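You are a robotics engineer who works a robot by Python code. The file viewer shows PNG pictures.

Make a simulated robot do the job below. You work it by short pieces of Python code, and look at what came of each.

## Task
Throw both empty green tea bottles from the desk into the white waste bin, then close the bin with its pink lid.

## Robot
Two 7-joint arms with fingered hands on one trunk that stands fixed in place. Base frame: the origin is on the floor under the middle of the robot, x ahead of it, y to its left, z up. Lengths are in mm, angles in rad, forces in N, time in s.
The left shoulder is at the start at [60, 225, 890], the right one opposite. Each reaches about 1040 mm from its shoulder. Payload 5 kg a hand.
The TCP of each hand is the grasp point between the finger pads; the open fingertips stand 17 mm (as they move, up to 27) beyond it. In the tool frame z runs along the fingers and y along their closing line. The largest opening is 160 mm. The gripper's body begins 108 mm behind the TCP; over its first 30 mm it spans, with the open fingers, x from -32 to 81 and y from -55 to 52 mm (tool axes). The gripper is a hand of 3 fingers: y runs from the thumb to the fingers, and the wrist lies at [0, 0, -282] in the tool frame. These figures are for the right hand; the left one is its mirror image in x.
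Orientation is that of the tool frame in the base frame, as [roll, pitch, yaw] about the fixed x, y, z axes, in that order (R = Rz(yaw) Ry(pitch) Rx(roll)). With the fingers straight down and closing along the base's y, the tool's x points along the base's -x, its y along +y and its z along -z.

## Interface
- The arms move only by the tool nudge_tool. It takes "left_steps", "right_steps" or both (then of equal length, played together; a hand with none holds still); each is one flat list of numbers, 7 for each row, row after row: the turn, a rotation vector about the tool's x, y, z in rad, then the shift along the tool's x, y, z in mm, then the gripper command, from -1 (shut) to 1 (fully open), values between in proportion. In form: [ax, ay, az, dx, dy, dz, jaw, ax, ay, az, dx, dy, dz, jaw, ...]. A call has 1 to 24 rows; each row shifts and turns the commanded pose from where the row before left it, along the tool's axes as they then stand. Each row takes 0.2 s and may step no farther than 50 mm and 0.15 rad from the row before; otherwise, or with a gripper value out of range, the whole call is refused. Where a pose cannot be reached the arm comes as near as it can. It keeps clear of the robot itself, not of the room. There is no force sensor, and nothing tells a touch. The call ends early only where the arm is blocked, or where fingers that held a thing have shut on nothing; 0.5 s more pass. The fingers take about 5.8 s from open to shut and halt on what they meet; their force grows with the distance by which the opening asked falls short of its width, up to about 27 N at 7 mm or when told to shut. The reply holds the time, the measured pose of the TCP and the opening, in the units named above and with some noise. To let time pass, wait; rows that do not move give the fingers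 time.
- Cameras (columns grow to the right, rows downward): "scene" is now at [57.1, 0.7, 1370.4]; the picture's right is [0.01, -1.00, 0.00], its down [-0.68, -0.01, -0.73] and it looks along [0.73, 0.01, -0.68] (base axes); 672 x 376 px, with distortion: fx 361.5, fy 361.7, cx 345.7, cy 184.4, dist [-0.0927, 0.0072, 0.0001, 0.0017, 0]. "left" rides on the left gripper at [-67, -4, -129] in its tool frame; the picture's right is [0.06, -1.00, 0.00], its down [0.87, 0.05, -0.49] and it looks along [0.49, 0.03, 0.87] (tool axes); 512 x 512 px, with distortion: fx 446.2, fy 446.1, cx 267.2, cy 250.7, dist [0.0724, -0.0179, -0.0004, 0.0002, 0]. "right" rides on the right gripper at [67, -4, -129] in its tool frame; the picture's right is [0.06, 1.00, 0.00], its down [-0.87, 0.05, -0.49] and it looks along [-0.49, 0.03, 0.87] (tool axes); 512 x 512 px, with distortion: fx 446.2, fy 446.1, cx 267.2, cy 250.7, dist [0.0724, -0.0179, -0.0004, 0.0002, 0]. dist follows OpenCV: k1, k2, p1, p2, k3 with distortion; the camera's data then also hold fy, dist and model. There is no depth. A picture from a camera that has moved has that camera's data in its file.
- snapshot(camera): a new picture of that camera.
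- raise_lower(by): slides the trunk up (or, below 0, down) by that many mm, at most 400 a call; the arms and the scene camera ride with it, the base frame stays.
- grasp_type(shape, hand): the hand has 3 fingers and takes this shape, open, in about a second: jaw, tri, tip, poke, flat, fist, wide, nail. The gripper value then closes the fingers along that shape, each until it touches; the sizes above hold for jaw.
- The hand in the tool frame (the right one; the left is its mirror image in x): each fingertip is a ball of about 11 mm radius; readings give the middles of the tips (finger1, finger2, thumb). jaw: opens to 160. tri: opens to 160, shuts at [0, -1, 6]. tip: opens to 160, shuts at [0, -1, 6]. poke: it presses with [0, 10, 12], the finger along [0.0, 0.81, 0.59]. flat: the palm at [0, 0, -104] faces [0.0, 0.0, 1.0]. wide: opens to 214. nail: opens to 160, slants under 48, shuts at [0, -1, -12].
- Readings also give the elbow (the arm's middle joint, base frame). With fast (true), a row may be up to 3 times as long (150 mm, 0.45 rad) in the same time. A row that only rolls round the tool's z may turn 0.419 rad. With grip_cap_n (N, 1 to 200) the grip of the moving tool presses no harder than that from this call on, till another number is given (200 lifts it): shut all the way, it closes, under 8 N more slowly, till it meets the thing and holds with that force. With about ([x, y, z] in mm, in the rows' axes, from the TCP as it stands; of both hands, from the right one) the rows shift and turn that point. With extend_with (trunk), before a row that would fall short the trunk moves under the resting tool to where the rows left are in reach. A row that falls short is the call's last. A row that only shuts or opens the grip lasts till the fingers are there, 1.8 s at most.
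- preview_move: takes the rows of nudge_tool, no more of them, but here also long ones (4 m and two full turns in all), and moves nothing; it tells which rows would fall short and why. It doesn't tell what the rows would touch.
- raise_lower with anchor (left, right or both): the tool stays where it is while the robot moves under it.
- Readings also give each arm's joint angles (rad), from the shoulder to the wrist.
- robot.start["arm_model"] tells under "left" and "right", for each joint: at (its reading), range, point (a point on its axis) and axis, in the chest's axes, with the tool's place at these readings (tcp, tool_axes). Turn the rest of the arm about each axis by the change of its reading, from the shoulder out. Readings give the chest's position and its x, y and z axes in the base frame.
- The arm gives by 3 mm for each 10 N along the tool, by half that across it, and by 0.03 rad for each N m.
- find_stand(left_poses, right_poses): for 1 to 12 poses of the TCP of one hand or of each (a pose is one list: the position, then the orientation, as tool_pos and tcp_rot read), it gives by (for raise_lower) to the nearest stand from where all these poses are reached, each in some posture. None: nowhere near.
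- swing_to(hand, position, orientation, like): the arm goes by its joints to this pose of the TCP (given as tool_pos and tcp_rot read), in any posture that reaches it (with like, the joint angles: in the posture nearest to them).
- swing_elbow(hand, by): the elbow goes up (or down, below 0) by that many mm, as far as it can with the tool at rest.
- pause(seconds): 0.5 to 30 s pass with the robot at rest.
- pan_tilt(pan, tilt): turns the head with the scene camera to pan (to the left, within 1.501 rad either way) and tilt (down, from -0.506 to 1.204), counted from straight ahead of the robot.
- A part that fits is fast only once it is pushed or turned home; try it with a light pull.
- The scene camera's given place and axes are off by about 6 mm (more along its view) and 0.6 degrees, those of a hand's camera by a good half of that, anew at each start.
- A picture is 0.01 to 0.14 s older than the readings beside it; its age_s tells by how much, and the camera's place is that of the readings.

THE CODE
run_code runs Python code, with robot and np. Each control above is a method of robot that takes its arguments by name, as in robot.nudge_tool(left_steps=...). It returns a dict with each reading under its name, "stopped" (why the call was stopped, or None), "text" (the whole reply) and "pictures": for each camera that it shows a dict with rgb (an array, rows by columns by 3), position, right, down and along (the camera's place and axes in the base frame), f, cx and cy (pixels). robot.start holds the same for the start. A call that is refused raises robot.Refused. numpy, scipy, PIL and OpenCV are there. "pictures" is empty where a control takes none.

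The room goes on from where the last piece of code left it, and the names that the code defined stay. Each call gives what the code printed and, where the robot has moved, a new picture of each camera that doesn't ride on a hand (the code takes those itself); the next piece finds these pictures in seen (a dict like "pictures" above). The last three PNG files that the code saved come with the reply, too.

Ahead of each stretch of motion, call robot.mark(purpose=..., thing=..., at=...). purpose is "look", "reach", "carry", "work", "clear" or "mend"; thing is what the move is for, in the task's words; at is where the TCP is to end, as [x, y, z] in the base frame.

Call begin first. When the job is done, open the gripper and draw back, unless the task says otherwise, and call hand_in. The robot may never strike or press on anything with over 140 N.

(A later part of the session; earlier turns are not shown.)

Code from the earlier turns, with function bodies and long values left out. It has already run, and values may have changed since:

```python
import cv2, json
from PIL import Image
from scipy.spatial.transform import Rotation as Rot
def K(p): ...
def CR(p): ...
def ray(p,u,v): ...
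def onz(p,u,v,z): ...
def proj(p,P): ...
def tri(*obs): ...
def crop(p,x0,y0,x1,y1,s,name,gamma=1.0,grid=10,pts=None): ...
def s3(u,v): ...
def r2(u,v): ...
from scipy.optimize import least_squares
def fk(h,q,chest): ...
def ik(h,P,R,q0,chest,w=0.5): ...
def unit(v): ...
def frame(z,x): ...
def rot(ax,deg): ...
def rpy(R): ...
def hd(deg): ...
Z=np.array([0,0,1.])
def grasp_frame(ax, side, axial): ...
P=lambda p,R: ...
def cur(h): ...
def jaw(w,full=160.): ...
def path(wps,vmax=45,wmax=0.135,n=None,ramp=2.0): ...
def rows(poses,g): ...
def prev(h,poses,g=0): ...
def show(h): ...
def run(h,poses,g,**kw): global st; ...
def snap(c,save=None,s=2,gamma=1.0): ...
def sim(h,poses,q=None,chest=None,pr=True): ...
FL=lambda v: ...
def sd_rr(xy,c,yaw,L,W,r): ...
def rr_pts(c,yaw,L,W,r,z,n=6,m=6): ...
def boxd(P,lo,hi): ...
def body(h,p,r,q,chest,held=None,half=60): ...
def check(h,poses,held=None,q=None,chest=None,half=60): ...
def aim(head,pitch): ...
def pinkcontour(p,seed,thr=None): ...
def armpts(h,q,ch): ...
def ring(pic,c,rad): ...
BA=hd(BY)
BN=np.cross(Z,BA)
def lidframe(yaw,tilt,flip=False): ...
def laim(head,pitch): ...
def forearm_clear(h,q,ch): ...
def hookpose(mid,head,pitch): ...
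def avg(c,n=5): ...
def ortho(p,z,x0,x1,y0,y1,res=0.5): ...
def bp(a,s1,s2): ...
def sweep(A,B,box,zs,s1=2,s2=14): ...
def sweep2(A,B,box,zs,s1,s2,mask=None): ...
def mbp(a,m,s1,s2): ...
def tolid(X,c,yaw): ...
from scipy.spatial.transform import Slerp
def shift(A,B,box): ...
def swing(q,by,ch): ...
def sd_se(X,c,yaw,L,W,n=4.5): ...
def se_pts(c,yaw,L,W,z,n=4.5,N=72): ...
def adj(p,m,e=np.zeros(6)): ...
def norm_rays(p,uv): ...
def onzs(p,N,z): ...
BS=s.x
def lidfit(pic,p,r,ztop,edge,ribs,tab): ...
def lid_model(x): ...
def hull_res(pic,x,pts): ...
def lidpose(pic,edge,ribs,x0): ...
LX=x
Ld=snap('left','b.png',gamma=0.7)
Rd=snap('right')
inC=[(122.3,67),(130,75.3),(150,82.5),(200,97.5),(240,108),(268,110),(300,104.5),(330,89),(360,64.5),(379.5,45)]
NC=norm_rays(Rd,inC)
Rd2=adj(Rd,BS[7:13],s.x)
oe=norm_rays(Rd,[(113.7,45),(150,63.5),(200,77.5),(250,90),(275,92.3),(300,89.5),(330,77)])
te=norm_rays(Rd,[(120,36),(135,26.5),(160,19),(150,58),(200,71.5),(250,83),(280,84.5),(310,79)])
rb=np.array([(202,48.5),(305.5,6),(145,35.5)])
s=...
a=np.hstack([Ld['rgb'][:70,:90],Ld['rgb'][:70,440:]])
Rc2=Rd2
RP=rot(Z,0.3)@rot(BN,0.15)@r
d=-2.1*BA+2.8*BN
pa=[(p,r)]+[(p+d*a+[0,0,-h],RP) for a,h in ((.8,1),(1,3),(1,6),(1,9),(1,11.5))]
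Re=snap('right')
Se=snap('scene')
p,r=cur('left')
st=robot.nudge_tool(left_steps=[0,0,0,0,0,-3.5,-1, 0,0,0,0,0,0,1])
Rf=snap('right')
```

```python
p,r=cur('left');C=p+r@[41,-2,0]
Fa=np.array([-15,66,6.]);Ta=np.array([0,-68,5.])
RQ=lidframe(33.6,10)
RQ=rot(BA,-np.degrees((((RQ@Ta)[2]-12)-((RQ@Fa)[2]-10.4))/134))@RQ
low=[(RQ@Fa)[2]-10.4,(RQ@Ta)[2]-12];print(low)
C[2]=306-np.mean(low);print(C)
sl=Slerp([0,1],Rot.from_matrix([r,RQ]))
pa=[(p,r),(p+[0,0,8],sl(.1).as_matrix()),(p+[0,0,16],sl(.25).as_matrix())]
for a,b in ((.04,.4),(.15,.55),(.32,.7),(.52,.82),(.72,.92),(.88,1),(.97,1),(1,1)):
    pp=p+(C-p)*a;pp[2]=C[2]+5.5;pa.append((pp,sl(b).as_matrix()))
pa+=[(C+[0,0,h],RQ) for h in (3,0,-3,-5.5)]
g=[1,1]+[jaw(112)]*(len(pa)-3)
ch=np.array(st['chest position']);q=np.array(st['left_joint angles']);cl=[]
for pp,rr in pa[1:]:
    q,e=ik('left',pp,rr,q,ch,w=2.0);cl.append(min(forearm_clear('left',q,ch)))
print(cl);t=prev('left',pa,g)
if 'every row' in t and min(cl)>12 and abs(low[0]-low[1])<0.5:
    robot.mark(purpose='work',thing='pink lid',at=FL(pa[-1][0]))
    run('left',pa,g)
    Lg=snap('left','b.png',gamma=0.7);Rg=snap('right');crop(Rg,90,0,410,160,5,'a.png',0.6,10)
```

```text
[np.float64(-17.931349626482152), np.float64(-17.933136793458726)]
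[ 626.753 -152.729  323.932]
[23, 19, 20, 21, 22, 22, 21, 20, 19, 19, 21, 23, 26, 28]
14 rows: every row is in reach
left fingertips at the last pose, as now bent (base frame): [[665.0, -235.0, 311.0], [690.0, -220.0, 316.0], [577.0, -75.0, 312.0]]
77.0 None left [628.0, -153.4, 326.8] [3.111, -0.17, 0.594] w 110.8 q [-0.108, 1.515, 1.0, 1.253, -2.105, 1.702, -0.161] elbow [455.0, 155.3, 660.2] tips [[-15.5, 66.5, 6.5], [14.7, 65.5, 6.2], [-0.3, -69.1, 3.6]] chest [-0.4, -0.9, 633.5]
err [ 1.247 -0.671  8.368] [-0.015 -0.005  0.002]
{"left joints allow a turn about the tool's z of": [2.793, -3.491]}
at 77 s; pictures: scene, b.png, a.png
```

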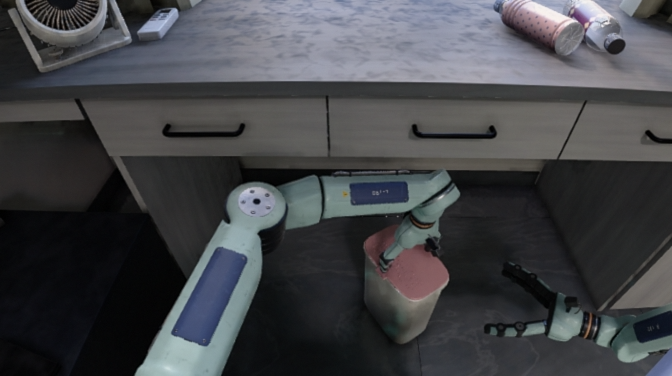

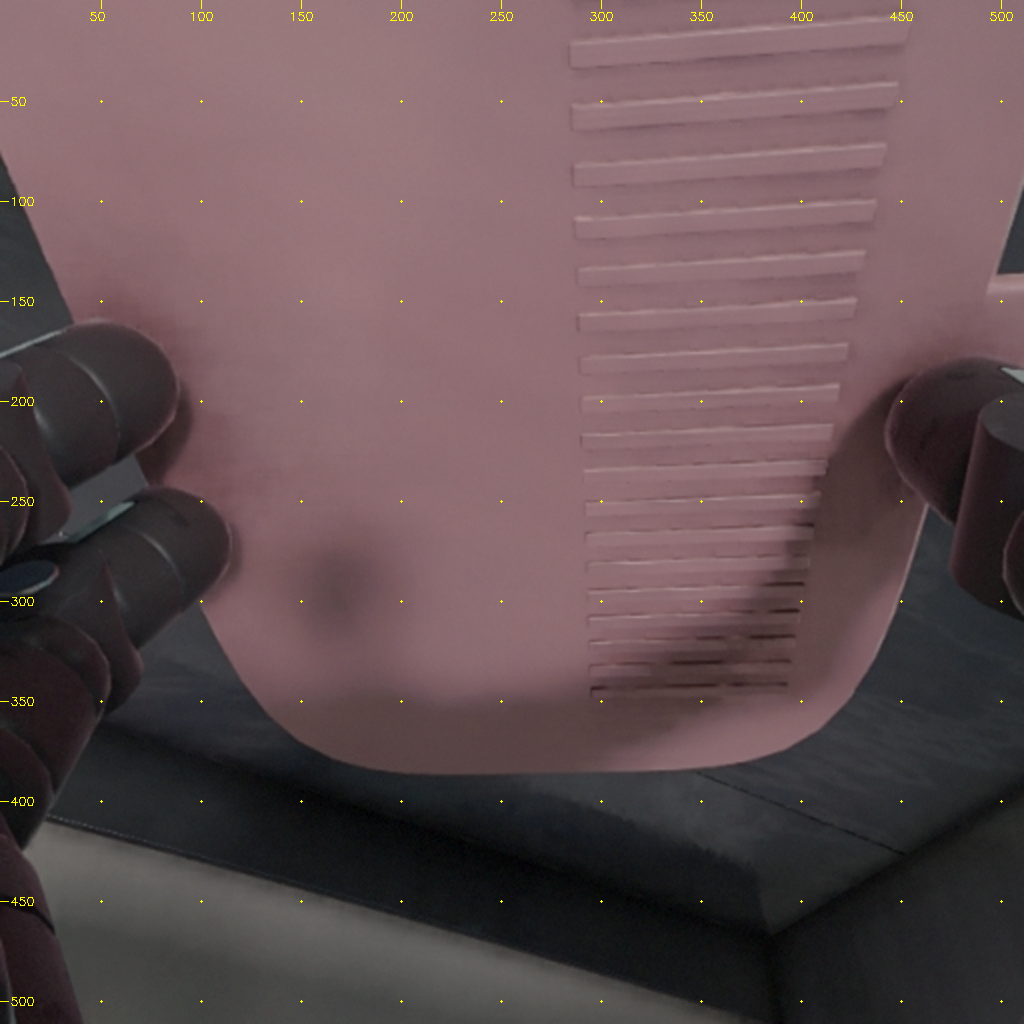

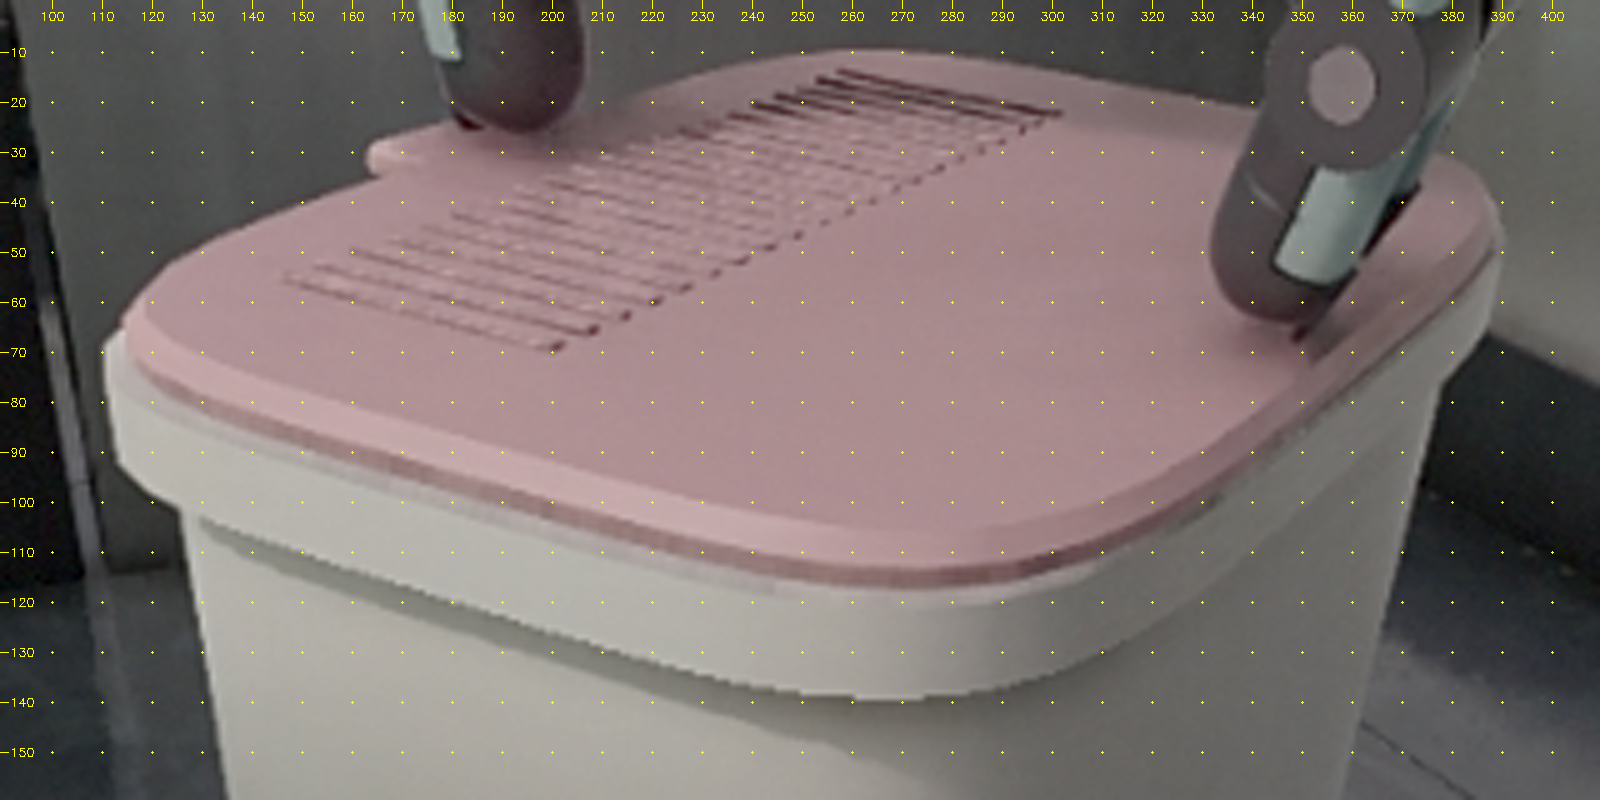

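```python
pc,rc=pa[-1]
E=np.array([450,-70,420.]);RE=lidframe(30,16)
pb=[(pc,rc),(pc+[0,0,10],rc)]+path([(pc+[0,0,18],lidframe(33.6,11.5)),(pc+[-45,12,32],lidframe(33,14)),(E,RE)],vmax=36,ramp=2.5)
g=[jaw(112)]*2+[1]*(len(pb)-3)
q=np.array(st['left_joint angles']);cl=[]
for pp,rr in pb[1:]:
    q,e=ik('left',pp,rr,q,ch,w=2.0);cl.append(min(forearm_clear('left',q,ch)))
print(cl,fk('left',q,ch)[2][3]);t=prev('left',pb,g)
if 'every row' in t and min(cl)>12:
    robot.mark(purpose='clear',thing='pink lid',at=FL(E))
    run('left',pb,g)
    Lh=snap('left','b.png',gamma=0.7);Rh=snap('right');crop(Rh,90,0,410,160,5,'a.png',0.6,10)
    Sh=snap('scene','c.png',s=2,gamma=0.7)
```

```text
[19, 15, 20, 35, 59, 79, 81, 82, 79, 78] [444.409 235.239 755.318]
10 rows: every row is in reach
left fingertips at the last pose, as now bent (base frame): [[473.0, -134.0, 410.0], [497.0, -119.0, 418.0], [417.0, -9.0, 416.0]]
79.7 None left [450.2, -70.7, 419.5] [3.141, -0.279, 0.521] w 159.9 q [0.002, 1.22, 1.105, 2.028, -2.105, 1.883, 0.227] elbow [444.1, 235.3, 756.4] tips [[-15.2, 90.6, 6.8], [15.0, 91.3, 6.6], [-0.7, -92.2, 5.7]] chest [0.0, -1.0, 633.5]
err [ 0.2 -0.7 -0.5] [-0.001 -0.    -0.003]
{"left joints allow a turn about the tool's z of": [3.316, -3.316]}
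at 80 s; pictures: scene, b.png, a.png, c.png
```

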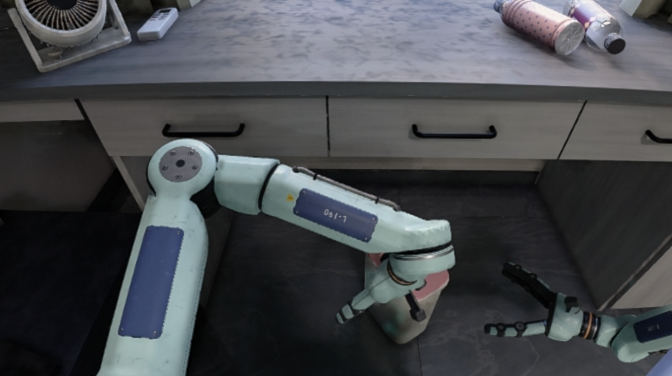

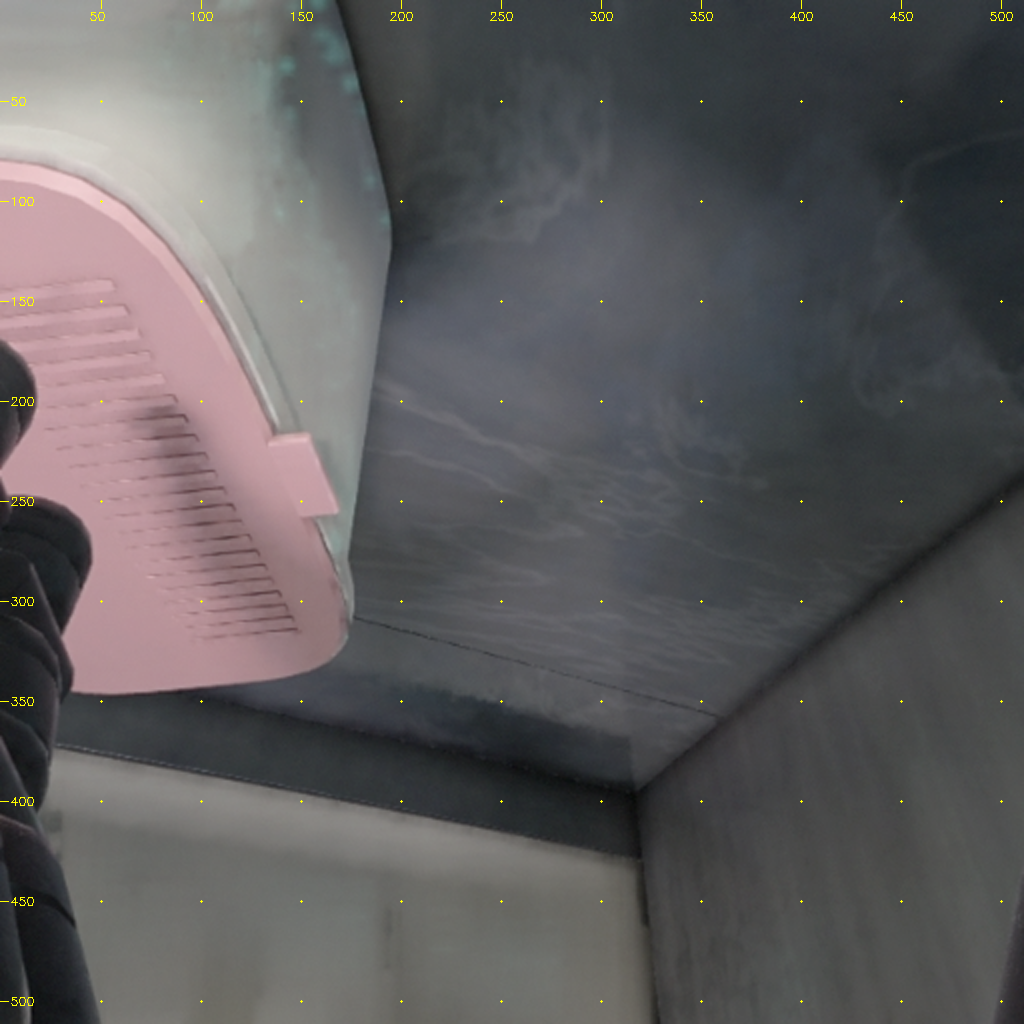

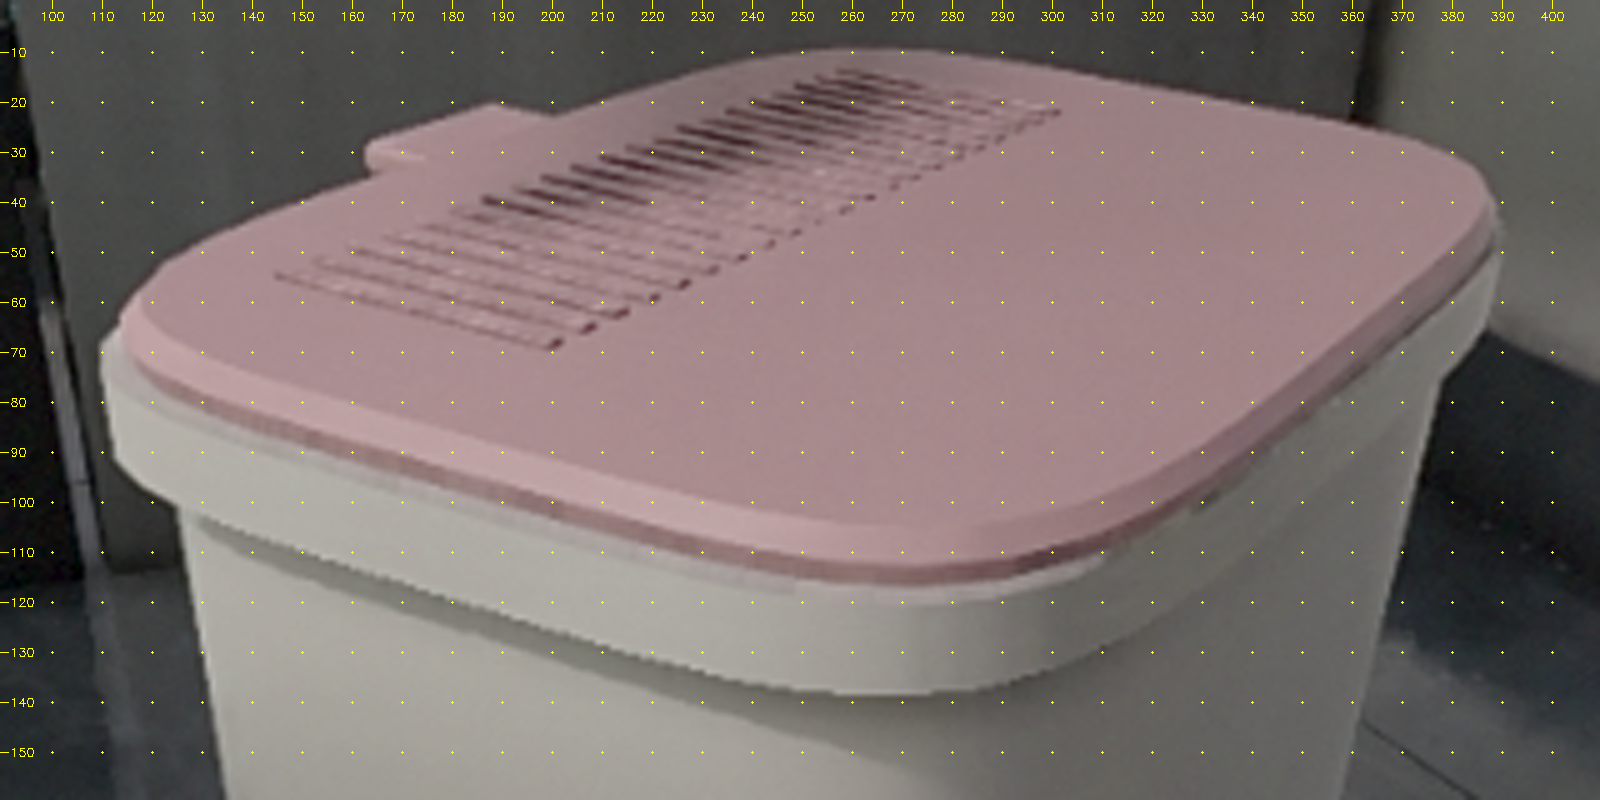

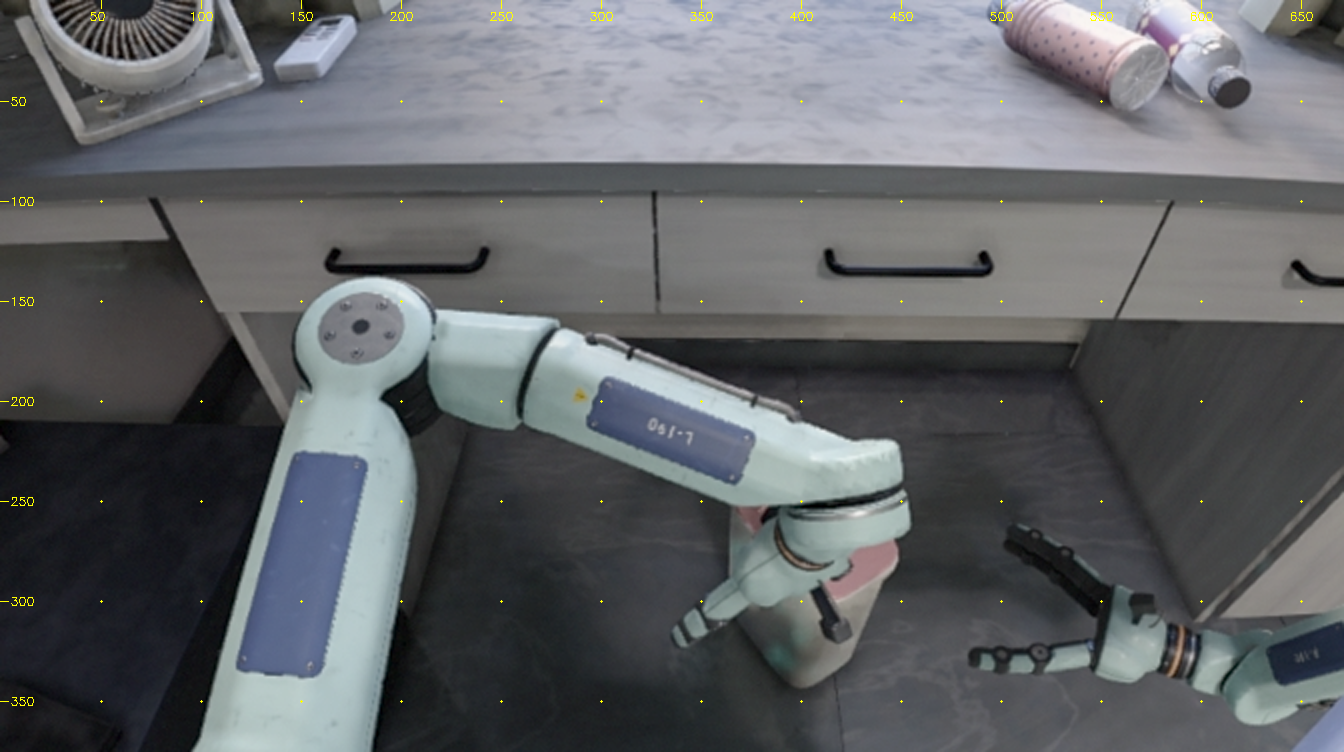

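Request:
hand_in()

```text
Handed in.
```

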